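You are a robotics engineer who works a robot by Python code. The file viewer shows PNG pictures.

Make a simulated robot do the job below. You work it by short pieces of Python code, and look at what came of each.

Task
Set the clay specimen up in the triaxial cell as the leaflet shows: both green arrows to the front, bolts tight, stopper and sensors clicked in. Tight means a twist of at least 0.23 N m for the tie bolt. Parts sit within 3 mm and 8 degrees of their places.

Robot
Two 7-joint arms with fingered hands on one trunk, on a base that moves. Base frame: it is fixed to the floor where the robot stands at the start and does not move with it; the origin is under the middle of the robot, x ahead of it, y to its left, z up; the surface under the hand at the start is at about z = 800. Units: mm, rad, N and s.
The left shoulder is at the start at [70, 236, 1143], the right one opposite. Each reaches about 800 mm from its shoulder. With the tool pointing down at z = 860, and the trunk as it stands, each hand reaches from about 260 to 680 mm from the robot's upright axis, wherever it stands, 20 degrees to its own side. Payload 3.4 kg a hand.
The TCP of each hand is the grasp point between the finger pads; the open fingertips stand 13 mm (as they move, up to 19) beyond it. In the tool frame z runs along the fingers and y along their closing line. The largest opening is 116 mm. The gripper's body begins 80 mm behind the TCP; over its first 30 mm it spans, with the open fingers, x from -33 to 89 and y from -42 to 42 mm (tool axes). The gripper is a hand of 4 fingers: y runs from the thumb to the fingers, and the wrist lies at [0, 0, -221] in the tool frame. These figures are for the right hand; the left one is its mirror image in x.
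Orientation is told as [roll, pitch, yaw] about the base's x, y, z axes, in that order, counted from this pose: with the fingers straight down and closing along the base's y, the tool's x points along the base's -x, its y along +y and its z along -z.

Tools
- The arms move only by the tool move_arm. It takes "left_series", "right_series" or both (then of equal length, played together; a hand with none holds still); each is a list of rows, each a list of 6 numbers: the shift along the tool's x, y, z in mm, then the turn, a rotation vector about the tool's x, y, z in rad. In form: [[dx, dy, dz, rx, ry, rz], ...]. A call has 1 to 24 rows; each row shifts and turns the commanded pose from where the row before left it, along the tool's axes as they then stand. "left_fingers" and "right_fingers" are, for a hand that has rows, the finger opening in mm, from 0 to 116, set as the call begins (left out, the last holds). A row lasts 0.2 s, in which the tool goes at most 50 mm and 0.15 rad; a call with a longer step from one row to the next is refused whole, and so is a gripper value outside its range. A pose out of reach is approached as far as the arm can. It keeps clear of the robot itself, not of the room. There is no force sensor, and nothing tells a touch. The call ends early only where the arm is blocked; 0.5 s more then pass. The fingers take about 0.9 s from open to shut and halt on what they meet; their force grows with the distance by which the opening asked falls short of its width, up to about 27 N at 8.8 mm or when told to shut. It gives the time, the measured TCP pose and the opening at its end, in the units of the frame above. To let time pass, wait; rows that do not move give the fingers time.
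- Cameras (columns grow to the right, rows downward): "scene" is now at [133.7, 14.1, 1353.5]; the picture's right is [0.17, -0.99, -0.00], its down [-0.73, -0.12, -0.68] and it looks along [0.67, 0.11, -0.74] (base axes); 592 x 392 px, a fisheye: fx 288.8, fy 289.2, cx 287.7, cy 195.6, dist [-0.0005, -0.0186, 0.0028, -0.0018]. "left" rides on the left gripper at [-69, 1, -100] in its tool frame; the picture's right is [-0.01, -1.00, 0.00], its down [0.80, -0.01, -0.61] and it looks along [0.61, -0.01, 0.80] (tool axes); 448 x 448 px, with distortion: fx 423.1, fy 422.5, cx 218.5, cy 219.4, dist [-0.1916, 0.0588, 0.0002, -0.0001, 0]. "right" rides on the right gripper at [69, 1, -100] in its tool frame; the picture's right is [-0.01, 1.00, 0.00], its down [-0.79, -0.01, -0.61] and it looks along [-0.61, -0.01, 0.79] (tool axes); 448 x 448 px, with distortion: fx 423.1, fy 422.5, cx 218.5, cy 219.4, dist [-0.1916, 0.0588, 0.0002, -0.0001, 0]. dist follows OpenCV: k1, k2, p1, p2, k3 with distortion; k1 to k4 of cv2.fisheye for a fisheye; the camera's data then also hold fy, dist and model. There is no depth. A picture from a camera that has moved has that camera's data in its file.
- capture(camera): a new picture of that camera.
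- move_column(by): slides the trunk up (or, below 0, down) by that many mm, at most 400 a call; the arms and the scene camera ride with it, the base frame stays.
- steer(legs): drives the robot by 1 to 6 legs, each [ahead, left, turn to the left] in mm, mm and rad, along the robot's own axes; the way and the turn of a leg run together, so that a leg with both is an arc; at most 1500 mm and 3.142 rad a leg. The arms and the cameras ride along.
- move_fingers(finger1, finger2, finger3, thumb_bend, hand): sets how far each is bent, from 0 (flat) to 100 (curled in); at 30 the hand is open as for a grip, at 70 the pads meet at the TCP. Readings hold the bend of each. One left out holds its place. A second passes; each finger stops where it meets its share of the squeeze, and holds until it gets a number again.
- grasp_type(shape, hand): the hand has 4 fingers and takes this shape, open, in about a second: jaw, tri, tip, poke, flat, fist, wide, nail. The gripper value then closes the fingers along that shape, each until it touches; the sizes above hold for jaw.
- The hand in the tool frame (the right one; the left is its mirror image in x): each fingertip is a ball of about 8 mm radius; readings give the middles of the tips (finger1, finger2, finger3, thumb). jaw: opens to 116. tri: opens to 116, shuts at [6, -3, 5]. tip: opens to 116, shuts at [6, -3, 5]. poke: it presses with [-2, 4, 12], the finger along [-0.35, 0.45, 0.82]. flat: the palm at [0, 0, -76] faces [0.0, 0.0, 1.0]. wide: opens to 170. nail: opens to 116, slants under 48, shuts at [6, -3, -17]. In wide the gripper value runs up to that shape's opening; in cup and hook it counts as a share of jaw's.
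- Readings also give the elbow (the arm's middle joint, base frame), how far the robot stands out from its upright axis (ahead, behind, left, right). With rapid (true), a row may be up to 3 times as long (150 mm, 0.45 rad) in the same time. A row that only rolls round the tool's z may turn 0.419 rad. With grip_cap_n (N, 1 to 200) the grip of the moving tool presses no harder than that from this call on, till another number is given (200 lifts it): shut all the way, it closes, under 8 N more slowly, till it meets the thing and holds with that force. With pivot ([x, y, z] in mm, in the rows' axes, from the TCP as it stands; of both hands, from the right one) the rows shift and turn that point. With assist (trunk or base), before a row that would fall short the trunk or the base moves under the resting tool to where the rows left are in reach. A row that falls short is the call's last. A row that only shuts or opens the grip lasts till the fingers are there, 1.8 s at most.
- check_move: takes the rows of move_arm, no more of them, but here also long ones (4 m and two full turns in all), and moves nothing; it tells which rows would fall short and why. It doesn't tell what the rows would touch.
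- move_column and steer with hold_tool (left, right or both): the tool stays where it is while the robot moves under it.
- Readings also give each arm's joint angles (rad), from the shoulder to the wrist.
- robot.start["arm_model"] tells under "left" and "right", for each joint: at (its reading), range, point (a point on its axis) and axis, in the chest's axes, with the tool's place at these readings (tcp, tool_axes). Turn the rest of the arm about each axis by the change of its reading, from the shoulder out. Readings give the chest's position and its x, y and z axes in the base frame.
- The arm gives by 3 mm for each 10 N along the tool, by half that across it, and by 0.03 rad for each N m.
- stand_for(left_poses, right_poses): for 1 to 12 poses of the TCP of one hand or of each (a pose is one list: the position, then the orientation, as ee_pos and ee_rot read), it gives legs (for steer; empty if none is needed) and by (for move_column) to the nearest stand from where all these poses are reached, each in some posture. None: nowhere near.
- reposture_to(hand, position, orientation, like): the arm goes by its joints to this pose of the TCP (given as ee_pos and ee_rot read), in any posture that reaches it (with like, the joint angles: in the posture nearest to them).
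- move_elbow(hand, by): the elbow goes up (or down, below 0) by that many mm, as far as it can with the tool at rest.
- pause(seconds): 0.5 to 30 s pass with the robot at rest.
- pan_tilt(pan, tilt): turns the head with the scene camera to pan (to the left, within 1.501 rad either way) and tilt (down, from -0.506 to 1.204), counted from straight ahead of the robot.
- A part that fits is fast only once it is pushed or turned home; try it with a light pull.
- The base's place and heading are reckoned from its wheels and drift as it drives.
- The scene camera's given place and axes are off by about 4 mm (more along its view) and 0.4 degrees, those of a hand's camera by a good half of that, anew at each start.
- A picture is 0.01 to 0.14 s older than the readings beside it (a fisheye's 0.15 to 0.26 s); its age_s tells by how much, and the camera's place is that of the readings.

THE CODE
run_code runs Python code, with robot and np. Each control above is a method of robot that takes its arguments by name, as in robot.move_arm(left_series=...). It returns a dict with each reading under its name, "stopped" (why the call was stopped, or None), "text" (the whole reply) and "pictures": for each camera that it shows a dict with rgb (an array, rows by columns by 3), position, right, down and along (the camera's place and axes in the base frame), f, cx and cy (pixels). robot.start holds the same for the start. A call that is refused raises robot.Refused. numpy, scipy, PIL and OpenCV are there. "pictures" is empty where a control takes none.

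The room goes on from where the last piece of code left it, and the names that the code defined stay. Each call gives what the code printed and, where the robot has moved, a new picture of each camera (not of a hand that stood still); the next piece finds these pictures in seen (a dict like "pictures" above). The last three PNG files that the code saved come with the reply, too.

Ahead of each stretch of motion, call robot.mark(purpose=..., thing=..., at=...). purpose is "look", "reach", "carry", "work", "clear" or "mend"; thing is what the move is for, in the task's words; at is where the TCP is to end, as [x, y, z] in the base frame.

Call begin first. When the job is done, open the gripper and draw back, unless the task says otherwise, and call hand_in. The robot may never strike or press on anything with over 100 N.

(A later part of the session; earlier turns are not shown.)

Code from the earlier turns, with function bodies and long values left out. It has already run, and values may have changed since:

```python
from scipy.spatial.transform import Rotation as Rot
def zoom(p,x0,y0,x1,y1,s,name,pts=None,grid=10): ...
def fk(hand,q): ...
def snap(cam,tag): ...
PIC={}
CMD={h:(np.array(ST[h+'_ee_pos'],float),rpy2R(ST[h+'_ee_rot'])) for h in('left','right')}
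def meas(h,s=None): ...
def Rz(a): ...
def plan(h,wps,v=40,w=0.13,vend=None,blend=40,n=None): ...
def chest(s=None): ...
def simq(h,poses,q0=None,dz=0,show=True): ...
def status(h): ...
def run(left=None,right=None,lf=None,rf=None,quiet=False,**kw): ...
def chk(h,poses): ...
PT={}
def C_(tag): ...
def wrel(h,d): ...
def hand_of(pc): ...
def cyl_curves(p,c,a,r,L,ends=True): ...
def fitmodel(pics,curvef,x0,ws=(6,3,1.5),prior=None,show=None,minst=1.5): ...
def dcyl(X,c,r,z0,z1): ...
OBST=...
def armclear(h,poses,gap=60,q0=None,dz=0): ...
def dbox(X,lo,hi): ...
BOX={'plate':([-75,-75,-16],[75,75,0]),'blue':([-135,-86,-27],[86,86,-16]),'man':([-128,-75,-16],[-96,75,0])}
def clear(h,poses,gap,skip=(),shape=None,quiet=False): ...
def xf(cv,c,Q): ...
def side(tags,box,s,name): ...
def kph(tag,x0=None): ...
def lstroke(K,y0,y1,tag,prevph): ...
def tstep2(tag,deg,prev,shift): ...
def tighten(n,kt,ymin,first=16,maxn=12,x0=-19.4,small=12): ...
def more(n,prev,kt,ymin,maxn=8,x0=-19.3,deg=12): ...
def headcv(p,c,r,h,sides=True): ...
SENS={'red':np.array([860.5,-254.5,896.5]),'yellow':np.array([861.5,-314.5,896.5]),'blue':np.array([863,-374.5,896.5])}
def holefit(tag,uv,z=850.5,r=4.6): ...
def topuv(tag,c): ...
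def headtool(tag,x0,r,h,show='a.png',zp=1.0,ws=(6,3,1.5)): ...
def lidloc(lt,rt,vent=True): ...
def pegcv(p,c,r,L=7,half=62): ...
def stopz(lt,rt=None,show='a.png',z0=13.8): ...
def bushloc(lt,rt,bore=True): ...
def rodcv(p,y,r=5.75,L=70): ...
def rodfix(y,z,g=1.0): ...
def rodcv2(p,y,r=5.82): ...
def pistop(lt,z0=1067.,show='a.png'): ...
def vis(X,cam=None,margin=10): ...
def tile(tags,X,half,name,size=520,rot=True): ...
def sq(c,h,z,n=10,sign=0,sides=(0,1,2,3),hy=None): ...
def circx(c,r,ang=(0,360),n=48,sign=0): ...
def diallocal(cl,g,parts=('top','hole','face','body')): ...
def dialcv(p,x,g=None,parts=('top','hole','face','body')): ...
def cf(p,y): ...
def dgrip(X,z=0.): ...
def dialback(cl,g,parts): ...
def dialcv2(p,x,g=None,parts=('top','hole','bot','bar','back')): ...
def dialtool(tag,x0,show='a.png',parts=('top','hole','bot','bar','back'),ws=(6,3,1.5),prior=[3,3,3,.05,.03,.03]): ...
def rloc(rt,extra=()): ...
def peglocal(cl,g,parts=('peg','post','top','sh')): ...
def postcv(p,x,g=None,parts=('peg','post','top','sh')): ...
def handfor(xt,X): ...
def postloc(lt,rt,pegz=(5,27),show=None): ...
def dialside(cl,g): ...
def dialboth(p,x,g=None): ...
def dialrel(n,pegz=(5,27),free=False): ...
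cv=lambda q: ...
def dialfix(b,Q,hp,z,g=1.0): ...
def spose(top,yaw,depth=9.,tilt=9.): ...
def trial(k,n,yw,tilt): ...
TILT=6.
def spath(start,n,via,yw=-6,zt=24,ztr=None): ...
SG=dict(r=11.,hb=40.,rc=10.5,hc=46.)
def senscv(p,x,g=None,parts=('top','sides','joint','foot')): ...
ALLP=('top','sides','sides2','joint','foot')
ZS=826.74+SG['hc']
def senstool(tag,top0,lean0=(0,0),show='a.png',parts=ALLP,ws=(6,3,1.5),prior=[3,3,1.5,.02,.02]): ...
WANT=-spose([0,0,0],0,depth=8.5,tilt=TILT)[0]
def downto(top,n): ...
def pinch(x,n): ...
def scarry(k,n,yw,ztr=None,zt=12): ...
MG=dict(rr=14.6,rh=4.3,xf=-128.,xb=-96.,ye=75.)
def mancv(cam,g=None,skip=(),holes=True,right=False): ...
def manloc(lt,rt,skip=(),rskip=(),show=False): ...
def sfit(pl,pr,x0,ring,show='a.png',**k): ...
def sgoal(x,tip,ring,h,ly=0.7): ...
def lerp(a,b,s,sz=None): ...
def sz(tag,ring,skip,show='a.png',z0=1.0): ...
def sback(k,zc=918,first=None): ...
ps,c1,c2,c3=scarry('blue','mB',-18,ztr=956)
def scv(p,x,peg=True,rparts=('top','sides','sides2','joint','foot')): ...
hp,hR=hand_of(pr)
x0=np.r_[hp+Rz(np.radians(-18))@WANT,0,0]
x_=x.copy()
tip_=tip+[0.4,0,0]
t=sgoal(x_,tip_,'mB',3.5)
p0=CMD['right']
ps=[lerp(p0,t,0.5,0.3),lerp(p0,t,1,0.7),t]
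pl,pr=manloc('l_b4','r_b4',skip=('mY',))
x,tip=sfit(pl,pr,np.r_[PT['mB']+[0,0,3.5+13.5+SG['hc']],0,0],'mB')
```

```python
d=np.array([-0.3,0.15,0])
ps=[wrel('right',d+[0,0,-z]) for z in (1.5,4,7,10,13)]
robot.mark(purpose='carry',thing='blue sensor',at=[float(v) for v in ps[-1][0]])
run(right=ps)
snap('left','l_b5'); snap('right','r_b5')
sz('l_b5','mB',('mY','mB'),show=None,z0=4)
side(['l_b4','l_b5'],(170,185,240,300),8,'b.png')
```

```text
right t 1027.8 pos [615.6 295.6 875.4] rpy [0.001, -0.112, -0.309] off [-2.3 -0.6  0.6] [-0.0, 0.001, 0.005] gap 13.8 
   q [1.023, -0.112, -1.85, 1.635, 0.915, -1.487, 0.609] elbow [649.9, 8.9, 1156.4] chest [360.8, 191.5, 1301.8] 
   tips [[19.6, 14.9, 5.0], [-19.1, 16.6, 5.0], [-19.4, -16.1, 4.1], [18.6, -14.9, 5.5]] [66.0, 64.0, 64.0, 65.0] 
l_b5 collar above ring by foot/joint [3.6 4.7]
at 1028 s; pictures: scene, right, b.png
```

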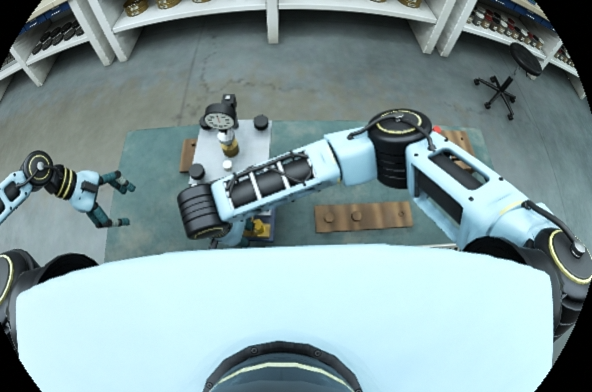

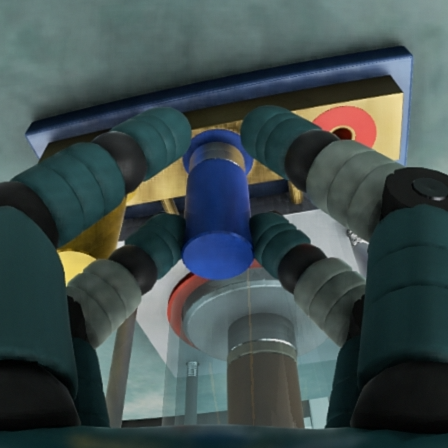

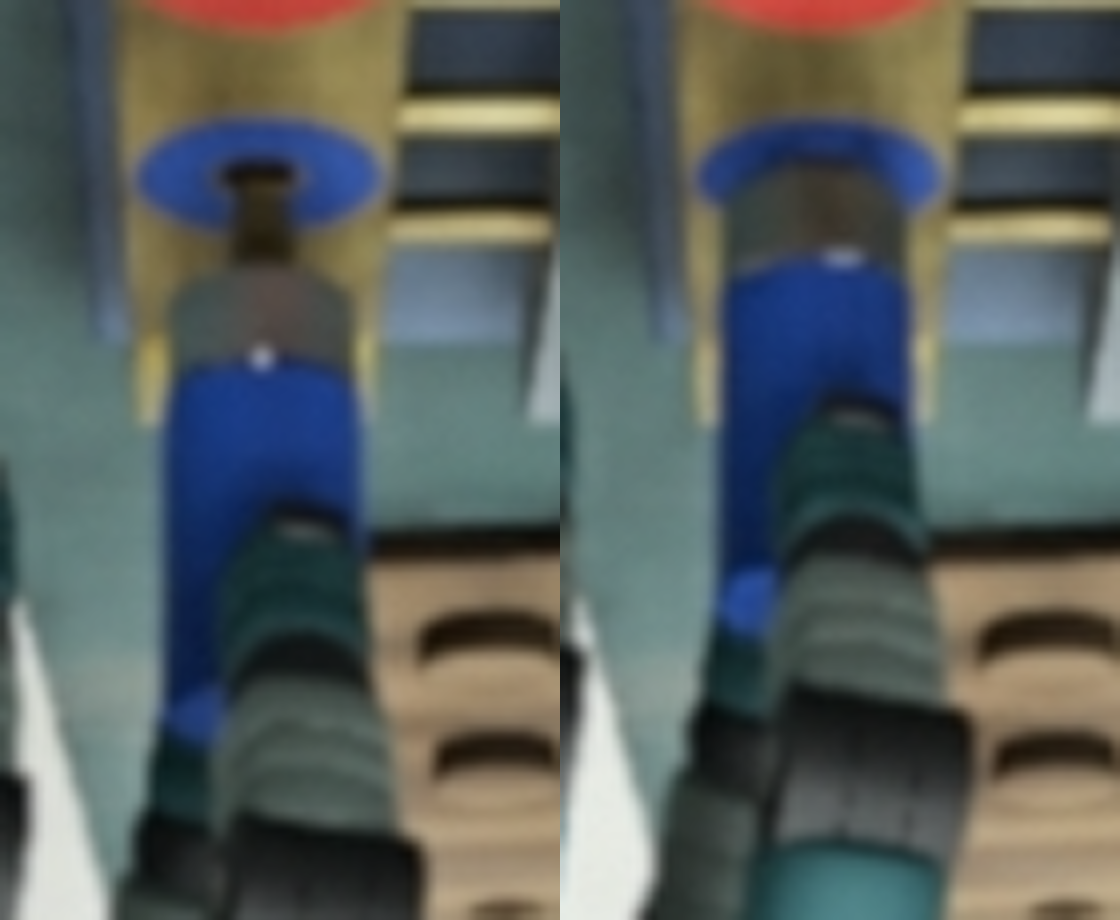

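```python
ps=[wrel('right',[0.3,0.1,-z]) for z in (2,4,6,8,10,12,12)]
robot.mark(purpose='work',thing='blue sensor',at=[float(v) for v in CMD['right'][0]+[0,0,-4]])
run(right=[CMD['right']],rf=0,grip_cap_n=200,quiet=True)
run(right=ps)
snap('left','l_b6'); snap('right','r_b6')
sz('l_b6','mB',('mY','mB'),show='a.png')
side(['l_b5','l_b6'],(170,185,240,300),8,'b.png')
```

```text
right t 1030.5 pos [617.5 295.1 870.4] rpy [0.002, -0.123, -0.31] off [-0.7 -1.2  7.6] [-0.003, -0.01, 0.004] gap 5.8 
   q [1.014, -0.12, -1.859, 1.613, 0.899, -1.478, 0.607] elbow [649.8, 10.4, 1154.5] chest [358.6, 190.2, 1302.8] 
   tips [[19.5, 5.3, 2.8], [-18.9, 16.3, 4.0], [-19.4, -16.1, 4.1], [18.2, -4.4, 2.6]] [72.0, 65.0, 65.0, 74.0] 
l_b6 collar above ring by foot/joint [-2.1  1.5]
at 1032 s; pictures: scene, right, a.png, b.png
```

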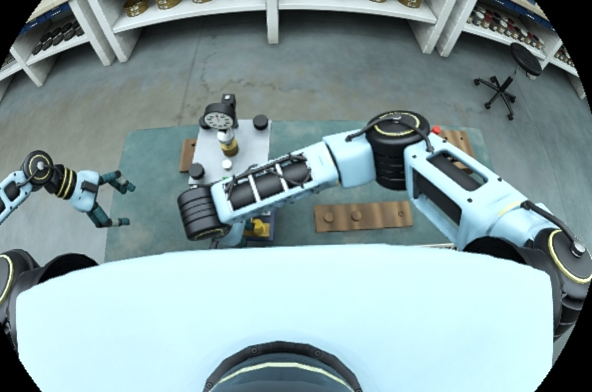

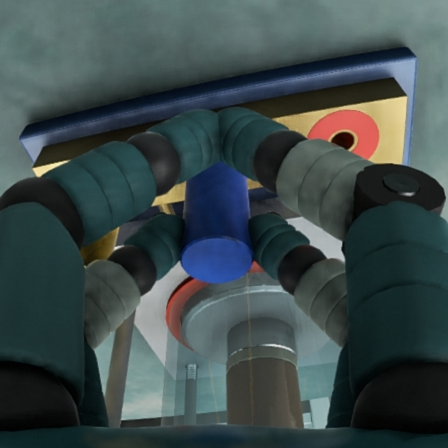

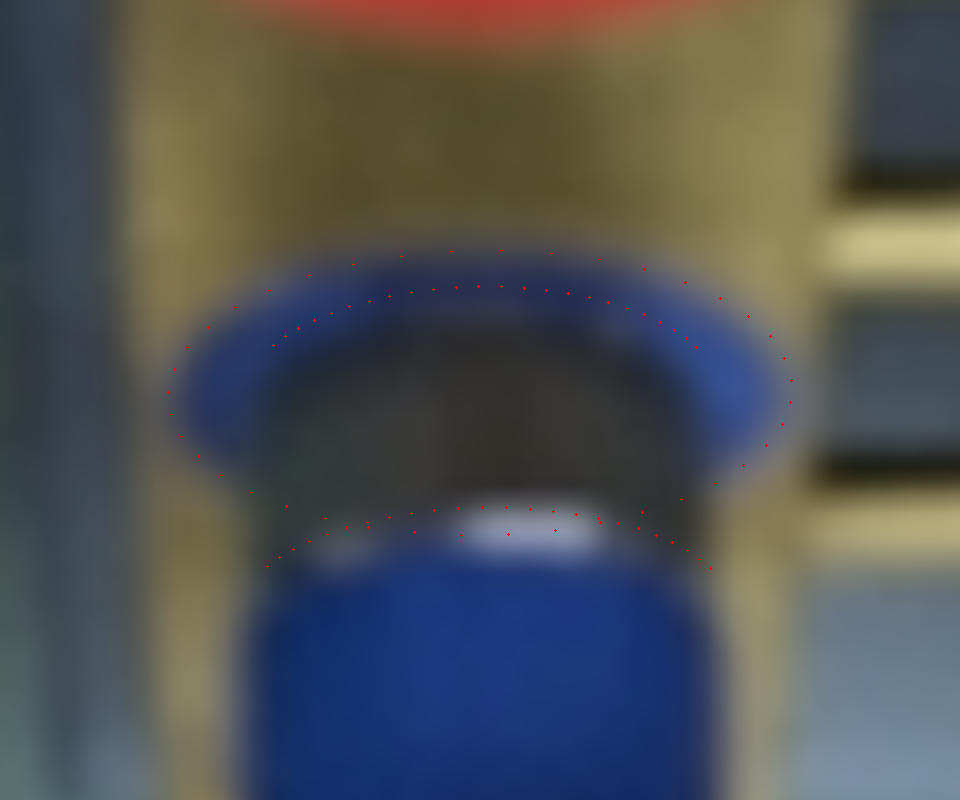

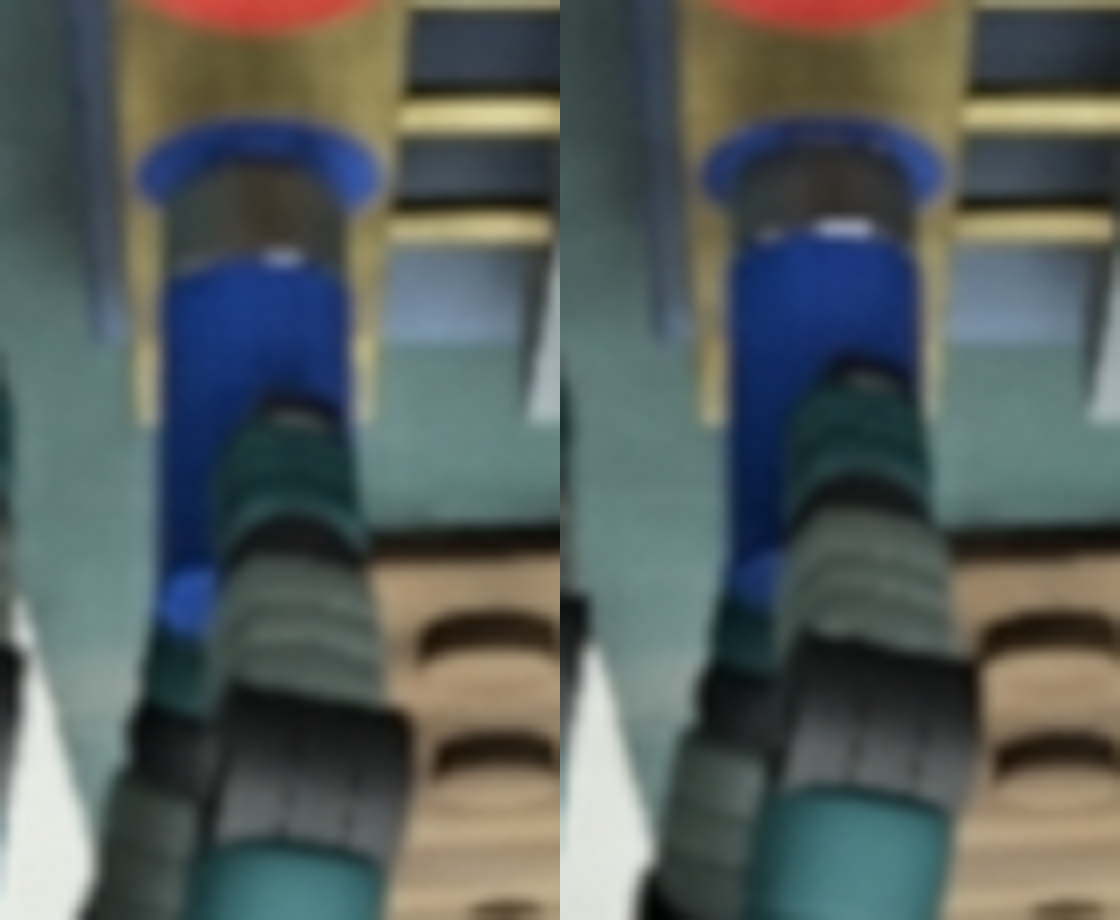

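```python
robot.mark(purpose='work',thing='blue sensor',at=[float(v) for v in CMD['right'][0]+[0,0,14]])
run(right=[wrel('right',[0,0,z]) for z in (3,6,7.5)],quiet=True)
run(right=[CMD['right']],rf=13,grip_cap_n=5)
snap('left','l_b7'); snap('right','r_b7')
run(right=[wrel('right',[0,0,z]) for z in (2,4,6.5)])
snap('left','l_b8'); snap('right','r_b8')
sz('l_b7','mB',('mY','mB'),show=None); sz('l_b8','mB',('mY','mB'),show=None)
side(['l_b6','l_b7','l_b8'],(175,185,235,300),8,'b.png')
side(['r_b7','r_b8'],(130,80,330,300),4,'a.png')
```

```text
right t 1035.4 pos [616. 296. 873.] rpy [0.0, -0.113, -0.308] off [-2.2 -0.3  2.7] [-0.001, -0.0, 0.006] gap 13.5 
   q [1.016, -0.113, -1.854, 1.621, 0.906, -1.48, 0.604] elbow [652.0, 8.3, 1151.9] chest [360.0, 190.4, 1301.3] 
   tips [[19.5, 14.4, 5.6], [-18.9, 16.7, 4.9], [-19.1, -18.1, 4.8], [18.0, -13.9, 4.3]] [66.0, 63.0, 63.0, 65.0] 
right t 1036.7 pos [616.5 294.8 874.3] rpy [-0.002, -0.108, -0.308] off [-1.7 -1.5 -2.5] [-0.002, 0.005, 0.006] gap 13.0 
   q [1.019, -0.108, -1.845, 1.632, 0.913, -1.487, 0.602] elbow [653.4, 8.2, 1152.2] chest [360.5, 190.7, 1301.2] 
   tips [[19.5, 14.4, 5.6], [-18.8, 15.8, 6.2], [-19.5, -17.5, 5.8], [18.0, -13.9, 4.3]] [66.0, 63.0, 64.0, 65.0] 
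l_b7 collar above ring by foot/joint [-2.1  1.4]
l_b8 collar above ring by foot/joint [-2.1  1.3]
at 1037 s; pictures: scene, right, b.png, a.png
```

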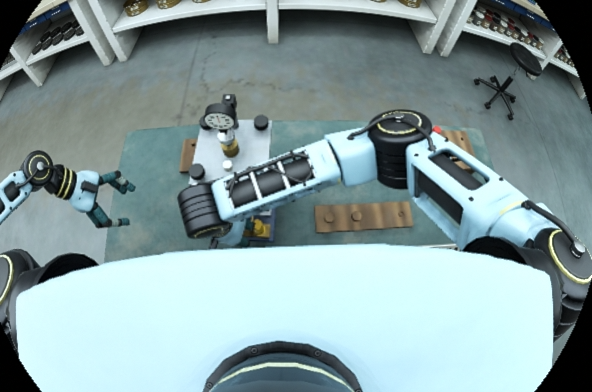

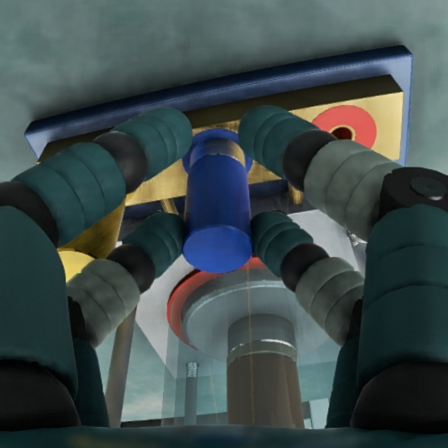

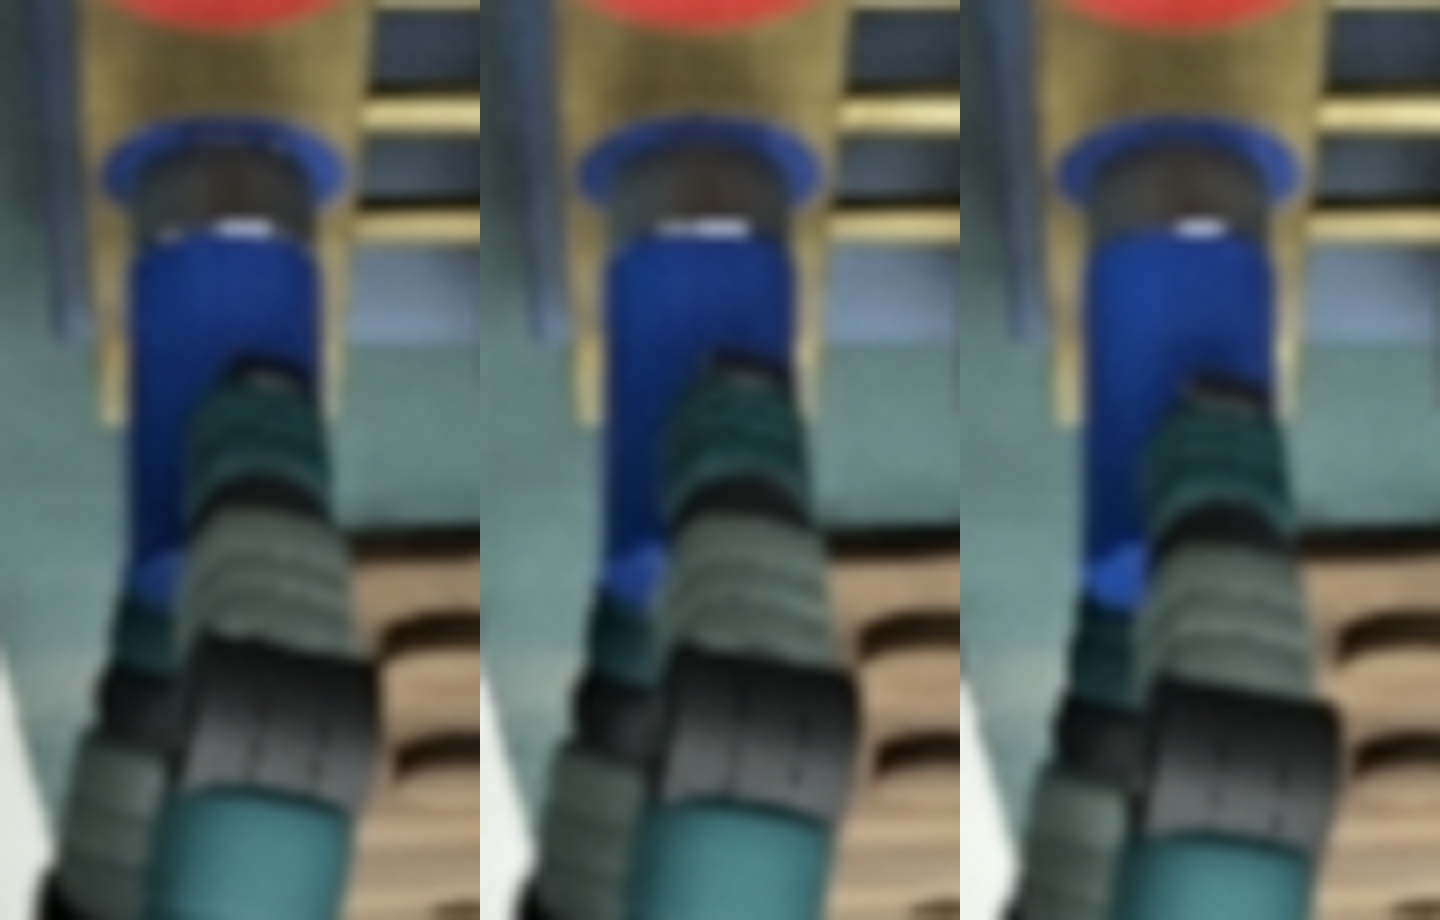

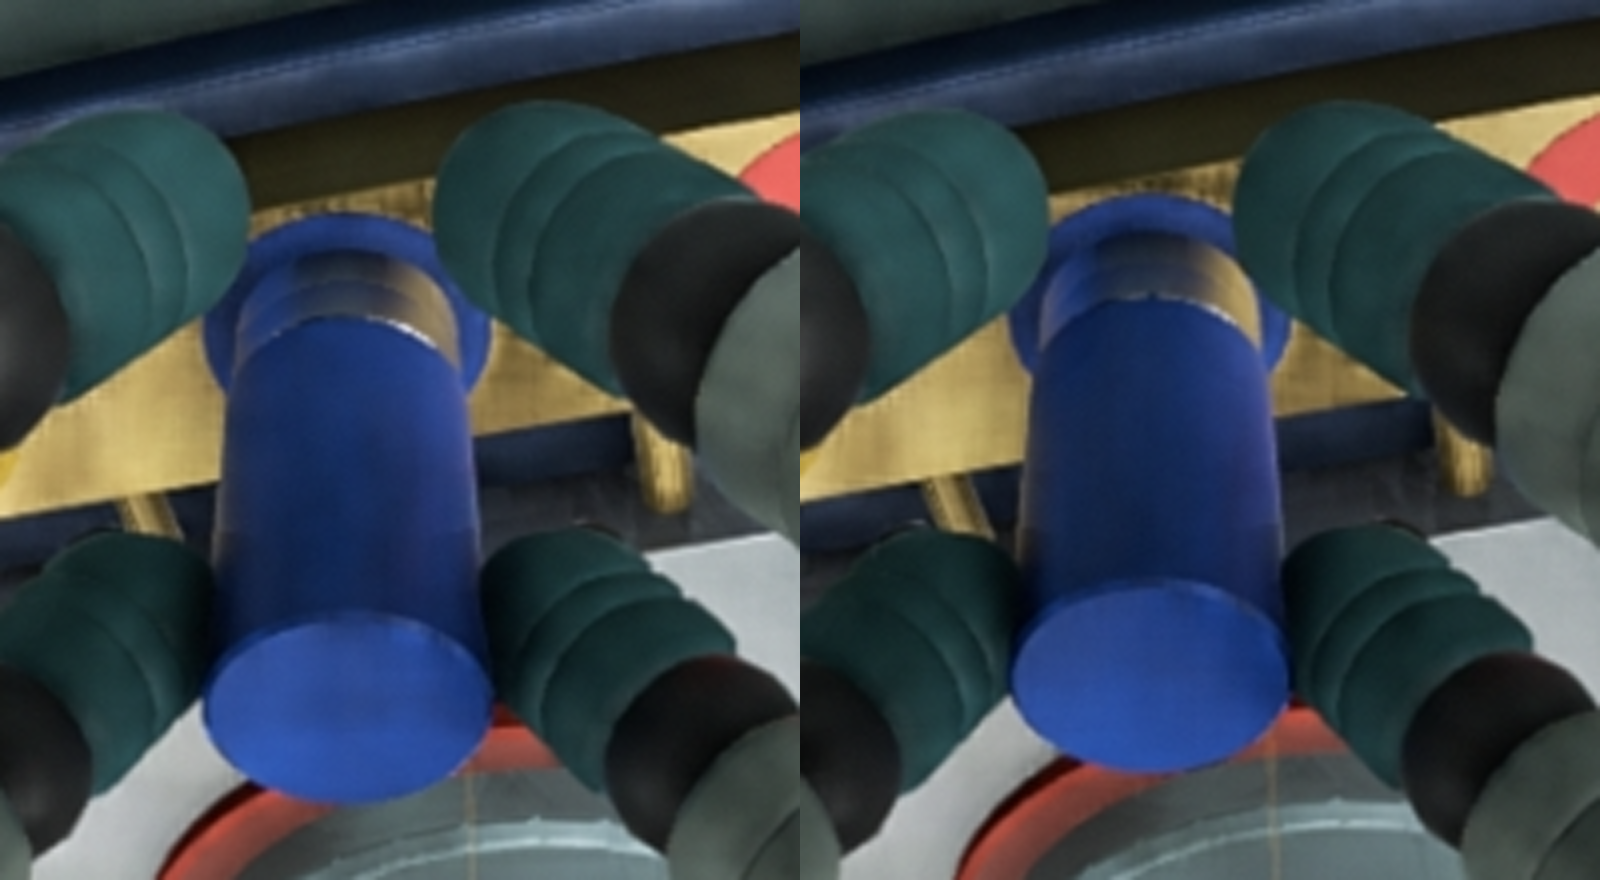

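```python
OBST['s_blue']=(PT['mB'][:2].copy(),11.5,826,877)
clear('right',[CMD['right']],27,skip=('s_blue',))
lift3=wrel('right',[0,0,26])
ps,h=sback('red',zc=920,first=[(lift3[0]+[-4,-16,16],CMD['right'][1]),(np.array([607,240,920]),spose([0,0,0],-10,tilt=TILT)[1])])
for p in ps: print(p[0].round(0),end=' ')
print()
for yw in (-18,-12,-6,0,8):
    t=spose(np.r_[PT['mR'][:2],ZS-2],yw,depth=8.5,tilt=TILT); print('yaw',yw)
    c=clear('right',[t],18,skip=('s_red',)); c=clear('right',[t],27,skip=('s_red',))
    t2=spose(np.r_[PT['mR'][:2],ZS+80],yw,depth=8.5,tilt=TILT); t3=spose(np.r_[PT['mR'][:2],ZS-12],yw,depth=8.5,tilt=TILT)
    q=plan('right',[wrel('right',[0,0,70]),t2,t3],v=42,blend=0); chk('right',q); armclear('right',q,18)
```

```text
clearance {'tube': (38, 0), 'kFL': (39, 0), 'kFR': (46, 0), 's_yellow': (6, 0), 'stopper': (45, 0), 'plate': (48, 0), 'man': (37, 0), 'lid': (16, 0)}
clearance {'tube': (42, 0), 'kFL': (38, 0), 'kFR': (22, 5), 's_red': (14, 50), 's_yellow': (21, 0), 's_blue': (20, 0), 'stopper': (43, 0), 'lid': (16, 0)}
right leaflet clearance (23, 'hand', 18) max ik err 0.0 end q [1.38, 1.2, -1.83, 1.45, 1.52, -1.03, -1.25] elbow [ 545. -292. 1272.]
check: every row is in reach
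right fingertips at the last pose, as now bent (base frame): [[824.0, -239.0, 915.0], [862.0, -237.0, 918.0], [860.0, -271.0, 918.0], [823.0, -267.0, 915.0]]
20
[618. 296. 882.] [618. 296. 891.] [618. 296. 903.] [614. 279. 917.] [608. 242. 920.] [605. 201. 920.] [609. 161. 920.] [646. 142. 922.] [682. 121. 925.] [696.  83. 932.] [710.  44. 938.] [723.   6. 945.] [738. -33. 950.] [754. -71. 951.] [ 771. -109.  953.] [ 788. -147.  954.] [ 804. -185.  955.] [ 821. -223.  953.] [ 835. -244.  932.] [ 841. -253.  922.] 
yaw -18
clearance {'tube': (49, 0), 'kFL': (27, 0), 's_yellow': (47, 0), 's_blue': (5, 0), 'plate': (42, 0), 'blue': (43, 0), 'man': (30, 0), 'lid': (18, 0)}
clearance {'tube': (49, 0), 'kFL': (27, 0), 's_yellow': (43, 0), 's_blue': (3, 0), 'plate': (42, 0), 'blue': (43, 0), 'man': (30, 0), 'lid': (18, 0)}
check: every row is in reach
right fingertips at the last pose, as now bent (base frame): [[607.0, 364.0, 852.0], [644.0, 355.0, 855.0], [633.0, 322.0, 855.0], [599.0, 337.0, 852.0]]
right leaflet clearance (55, 'forearm', 6) max ik err 0.0 end q [0.97, -0.3, -1.85, 1.33, 0.94, -1.42, 0.52] elbow [ 631.   59. 1153.]
yaw -12
clearance {'kFL': (27, 0), 's_yellow': (45, 0), 's_blue': (4, 0), 'plate': (44, 0), 'blue': (43, 0), 'man': (30, 0), 'lid': (18, 0)}
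clearance {'kFL': (27, 0), 's_yellow': (41, 0), 's_blue': (1, 0), 'plate': (43, 0), 'blue': (43, 0), 'man': (30, 0), 'lid': (18, 0)}
check: every row is in reach
right fingertips at the last pose, as now bent (base frame): [[604.0, 360.0, 852.0], [642.0, 355.0, 855.0], [635.0, 322.0, 855.0], [600.0, 332.0, 852.0]]
right leaflet clearance (57, 'forearm', 6) max ik err 0.0 end q [0.99, -0.29, -1.86, 1.35, 0.94, -1.41, 0.43] elbow [ 634.   56. 1154.]
yaw -6
clearance {'kFL': (27, 0), 's_yellow': (44, 0), 's_blue': (3, 0), 'plate': (45, 0), 'blue': (44, 0), 'man': (30, 0), 'lid': (18, 0)}
clearance {'kFL': (27, 0), 's_yellow': (40, 0), 's_blue': (1, 0), 'plate': (45, 0), 'blue': (44, 0), 'man': (30, 0), 'lid': (18, 0)}
check: every row is in reach
right fingertips at the last pose, as now bent (base frame): [[602.0, 356.0, 851.0], [640.0, 356.0, 854.0], [637.0, 322.0, 854.0], [600.0, 328.0, 851.0]]
right leaflet clearance (59, 'forearm', 6) max ik err 0.0 end q [1.0, -0.27, -1.88, 1.38, 0.95, -1.39, 0.34] elbow [ 637.   52. 1157.]
yaw 0
clearance {'kFL': (27, 0), 's_yellow': (43, 0), 's_blue': (3, 0), 'plate': (44, 0), 'blue': (44, 0), 'man': (30, 0), 'lid': (18, 0)}
clearance {'kFL': (27, 0), 's_yellow': (40, 0), 's_blue': (1, 0), 'plate': (44, 0), 'blue': (43, 0), 'man': (30, 0), 'lid': (18, 0)}
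check: every row is in reach
right fingertips at the last pose, as now bent (base frame): [[601.0, 353.0, 852.0], [638.0, 356.0, 855.0], [639.0, 322.0, 855.0], [602.0, 325.0, 852.0]]
right leaflet clearance (60, 'forearm', 7) max ik err 0.0 end q [1.01, -0.26, -1.89, 1.4, 0.95, -1.37, 0.25] elbow [ 640.   49. 1159.]
yaw 8
clearance {'tube': (45, 0), 'kFL': (27, 0), 's_yellow': (42, 0), 's_blue': (3, 0), 'plate': (42, 0), 'blue': (43, 0), 'man': (30, 0), 'lid': (18, 0)}
clearance {'tube': (43, 0), 'kFL': (27, 0), 's_yellow': (38, 0), 's_blue': (1, 0), 'plate': (42, 0), 'blue': (43, 0), 'man': (29, 0), 'lid': (18, 0)}
check: every row is in reach
right fingertips at the last pose, as now bent (base frame): [[599.0, 347.0, 851.0], [636.0, 355.0, 854.0], [641.0, 322.0, 854.0], [604.0, 320.0, 851.0]]
right leaflet clearance (62, 'forearm', 8) max ik err 0.0 end q [1.03, -0.24, -1.9, 1.43, 0.96, -1.35, 0.13] elbow [ 644.   44. 1162.]
at 1037 s; pictures: scene
```

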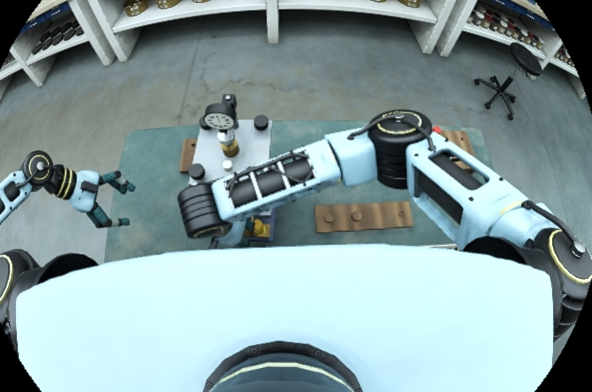

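```python
robot.mark(purpose='clear',thing='blue sensor',at=[float(v) for v in ps[2][0]])
run(right=[CMD['right']],rf=27,quiet=True)
run(right=ps[:3],quiet=True)
robot.mark(purpose='reach',thing='red sensor',at=[float(v) for v in ps[-1][0]])
run(right=ps[3:],rf=32)
snap('right','r_r0'); snap('left','l_r0')
y=fitmodel([C_('r_r0')],lambda p,y:senscv(p,np.r_[y[:3],0,0],parts=ALLP),SENS['red']+[0,0,3],ws=(10,6,3,1.5),show='a.png')
side(['l_b8','l_r0'],(170,160,240,320),6,'b.png')
```

```text
right t 1043.5 pos [ 842.1 -253.5  921.4] rpy [0.0, -0.105, -0.049] off [ 1.2 -0.3 -0.6] [-0.0, -0.0, 0.003] gap 32.3 
   q [1.342, 1.211, -1.784, 1.461, 1.497, -1.035, -1.246] elbow [543.9, -295.3, 1269.8] chest [361.7, 188.7, 1304.9] 
   tips [[19.4, 24.4, 5.3], [-18.9, 23.9, 5.1], [-19.2, -24.3, 3.3], [18.2, -24.4, 5.2]] [59.0, 59.0, 59.0, 59.0] 
fit [860.04, -255.722, 899.7] med 0.11 [158]
at 1043 s; pictures: scene, right, a.png, b.png
```

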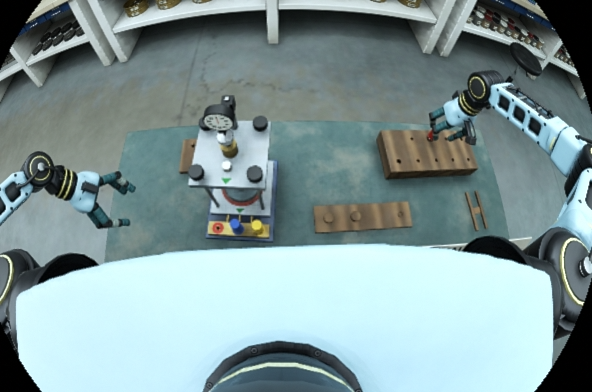

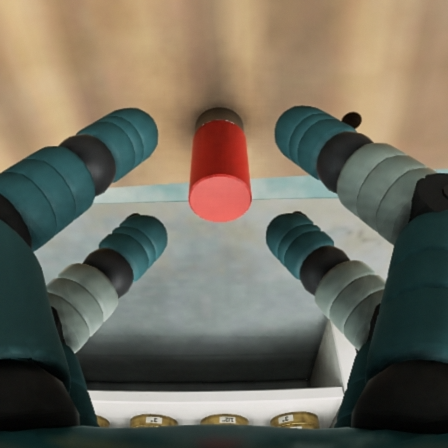

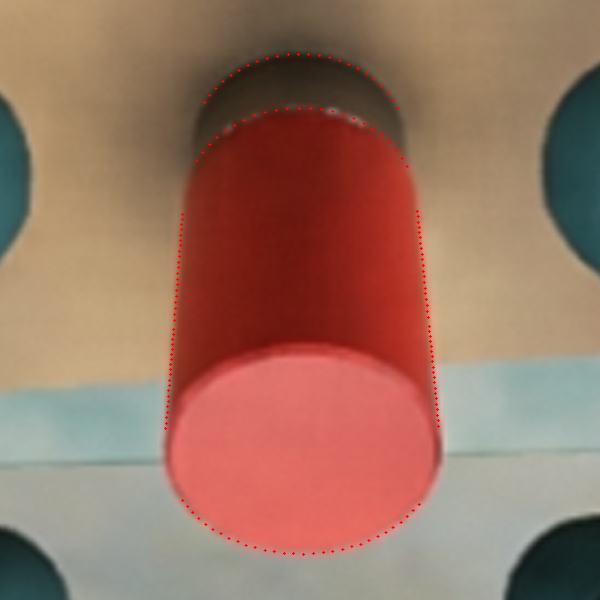

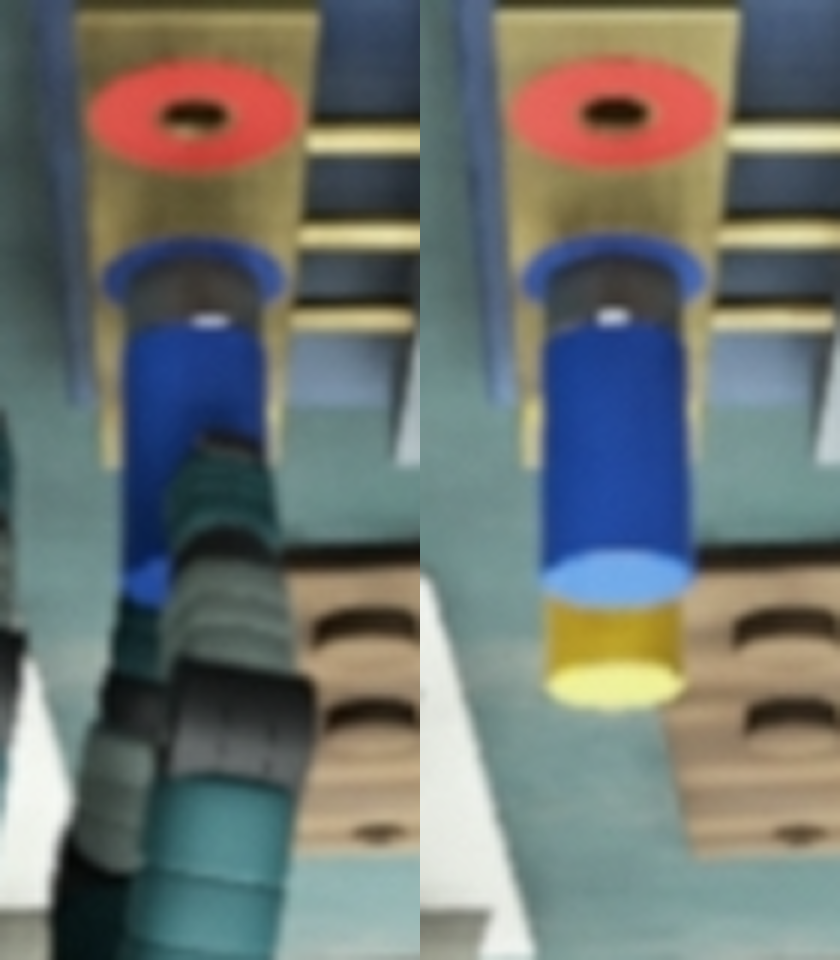

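```python
t=spose(y[:3],-3,depth=8.5,tilt=TILT)
robot.mark(purpose='reach',thing='red sensor',at=[float(v) for v in t[0]])
x=downto(y[:3],'r1')
if np.abs(x[:3]-WANT).max()<2.5:
    x=pinch(x,'r2')
status('right')
ps,c1,c2,c3=scarry('red','mR',-18,ztr=956)
print(c1,c2,c3)
for p in ps: print(p[0].round(0),end=' ')
# forearm against the top of the cell
c,C=chest(); S=simq('right',ps,show=False); best=(1e9,)
for i,(q,e,el) in enumerate(S):
    pts=c+fk('right',q)[2]@C.T; seg=pts[3]+np.linspace(0,1,30)[:,None]*(pts[5]-pts[3])
    for k,o in list(OBST.items())+list(BOX.items()):
        d=float((dbox if k in BOX else dcyl)(seg,*o).min())-55
        if d<best[0]: best=(round(d),k,i)
print('forearm',best)
```

```text
fit [20.907, 1.095, 5.582, -0.0, 0.0] med 0.10 [158]
error [ 1.2  1.4 -0.5]
fit [20.348, -1.375, 6.487, -0.003, -0.021] med 0.06 [69]
held [ 0.7 -1.1  0.5] [[19.7, 5.3, -0.5], [-19.5, 15.8, 4.2], [-19.1, -18.0, 3.7], [17.6, -7.8, 1.7]]
right t 1046.5 pos [ 840.9 -252.7  893.5] rpy [-0.001, -0.105, -0.049] off [ 0.4  0.  -0.3] [-0.001, -0.0, 0.003] gap 15.5 
   q [1.33, 1.162, -1.857, 1.401, 1.52, -0.953, -1.253] elbow [556.8, -291.1, 1263.2] chest [359.9, 188.4, 1305.2] 
   tips [[19.7, 5.3, -0.5], [-19.5, 15.8, 4.2], [-19.1, -18.0, 3.7], [17.6, -7.8, 1.7]] [73.0, 65.0, 63.0, 67.0] 
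clearance {'kFL': (20, 60), 'kFR': (26, 37), 's_blue': (21, 60), 'lid': (15, 38)}
right leaflet clearance (38, 'hand', 48) max ik err 0.0 end q [1.08, -0.3, -1.84, 1.41, 1.04, -1.46, 0.57] elbow [ 645.   58. 1181.]
check: every row is in reach
right fingertips at the last pose, as now bent (base frame): [[603.0, 355.0, 897.0], [643.0, 354.0, 897.0], [632.0, 322.0, 897.0], [600.0, 342.0, 895.0]]
24 sensor clearance {'table': 27, 'rack': 32, 'rack2': 31, 's_yellow': 8, 's_blue': 8}
15 38 8
[ 841. -253.  898.] [ 841. -253.  906.] [ 841. -253.  918.] [ 841. -253.  934.] [ 834. -246.  954.] [ 819. -221.  977.] [ 803. -184.  978.] [ 787. -147.  980.] [ 771. -110.  982.] [755. -73. 984.] [739. -36. 985.] [725.   1. 982.] [712.  38. 974.] [699.  76. 966.] [686. 113. 958.] [656. 137. 956.] [619. 154. 956.] [605. 188. 956.] [608. 228. 956.] [612. 268. 956.] [615. 308. 956.] [618. 343. 944.] [621. 345. 912.] [622. 346. 898.] forearm (63, 'dialb', 22)
at 1047 s; pictures: scene, right, a.png
```

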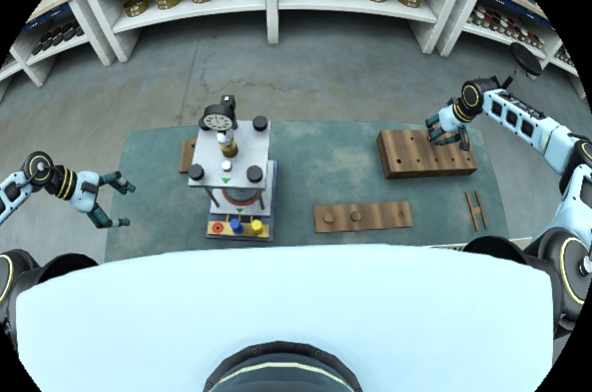

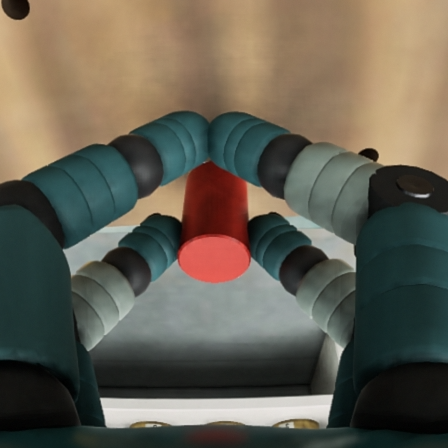

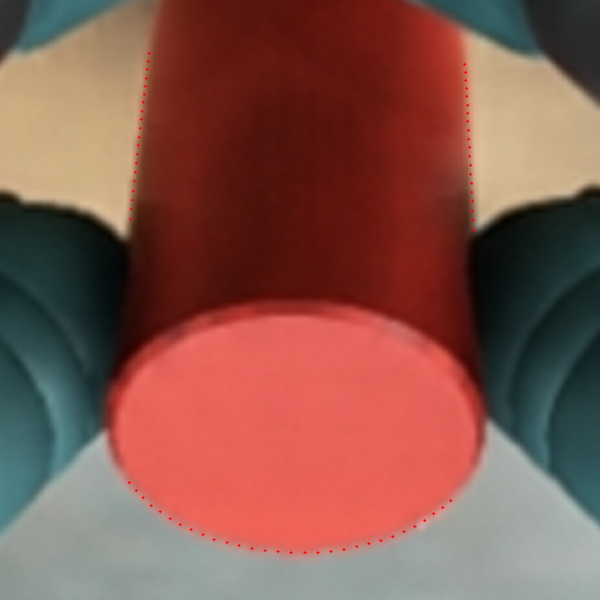

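```python
robot.mark(purpose='carry',thing='red sensor',at=[float(v) for v in ps[-1][0]])
run(right=ps)
snap('left','l_r3'); snap('right','r_r3')
side(['l_r3','r_r3'],(0,0,448,448),2,'b.png')
```

```text
right t 1053.0 pos [619.2 344.2 898.2] rpy [0.001, -0.106, -0.305] off [-2.5 -1.7  0.2] [0.001, -0.002, 0.009] gap 12.9 
   q [1.091, -0.29, -1.833, 1.459, 1.03, -1.477, 0.585] elbow [646.7, 52.2, 1174.7] chest [360.0, 191.6, 1301.0] 
   tips [[17.9, 15.4, 4.9], [-19.3, 17.1, 5.1], [-19.0, -16.8, 4.3], [19.2, -14.5, 5.4]] [66.0, 64.0, 64.0, 66.0]
at 1053 s; pictures: scene, right, b.png
```

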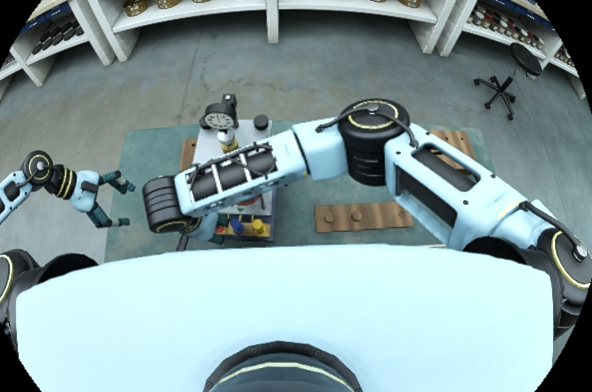

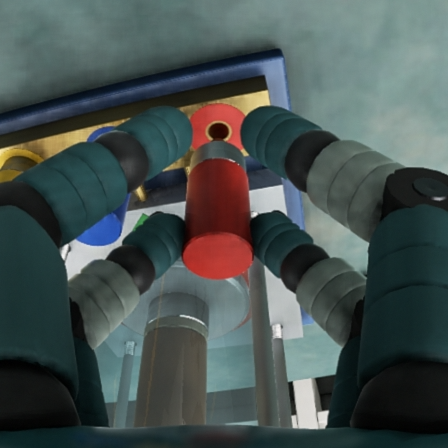

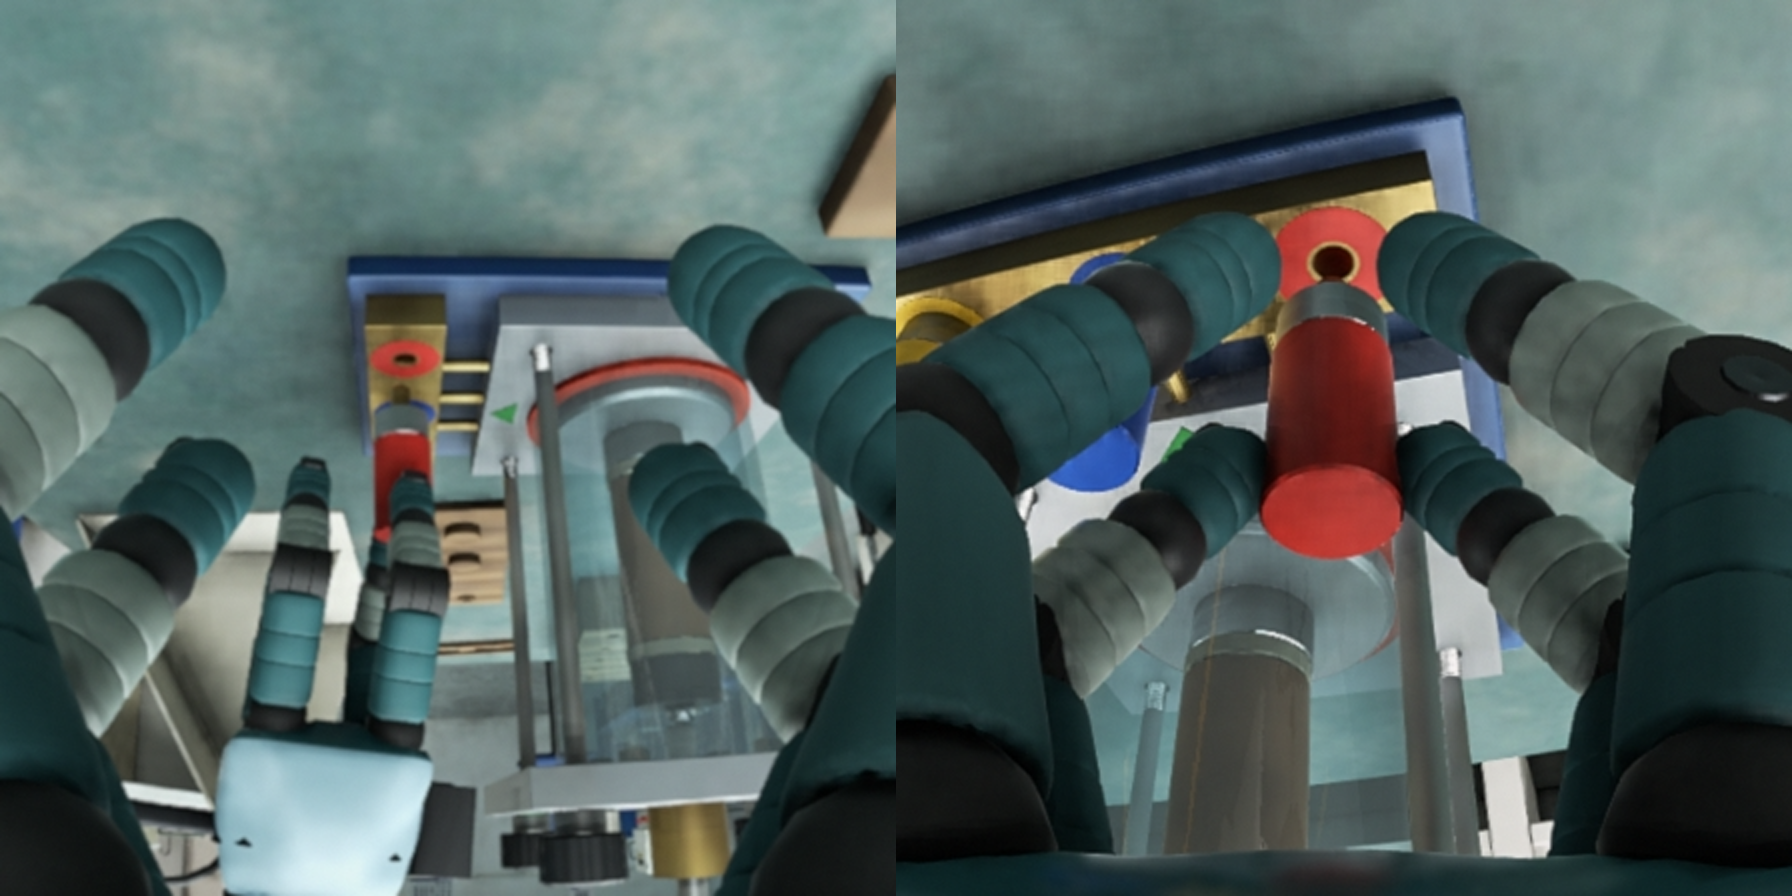

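```python
MG['ye']=75.0
pl,pr=manloc('l_r3','r_r3',skip=('mY','mB'),show=True)
hp,hR=hand_of(pr); print(hp, meas('right')[0])
x0=np.r_[hp+Rz(np.radians(-18))@WANT,0,0]; print(x0)
x,tip=sfit(pl,pr,x0,'mR',peg=True)
zoom(PIC['l_r3'],170,160,240,280,8,'b.png',grid=0)
```

```text
[619.5 345.8 898.7] [619.2 344.2 898.2]
[638.1 339.4 904.7   0.    0. ]
fit [639.329, 339.298, 903.614, 0.017, -0.009] med 0.21 [123, 139]
lean deg [0.98, -0.5] tip-ring [-2.01, 0.35, 14.12] foot-ring [-1.78, 0.24, 27.61]
at 1053 s; pictures: c.png, a.png, b.png
```

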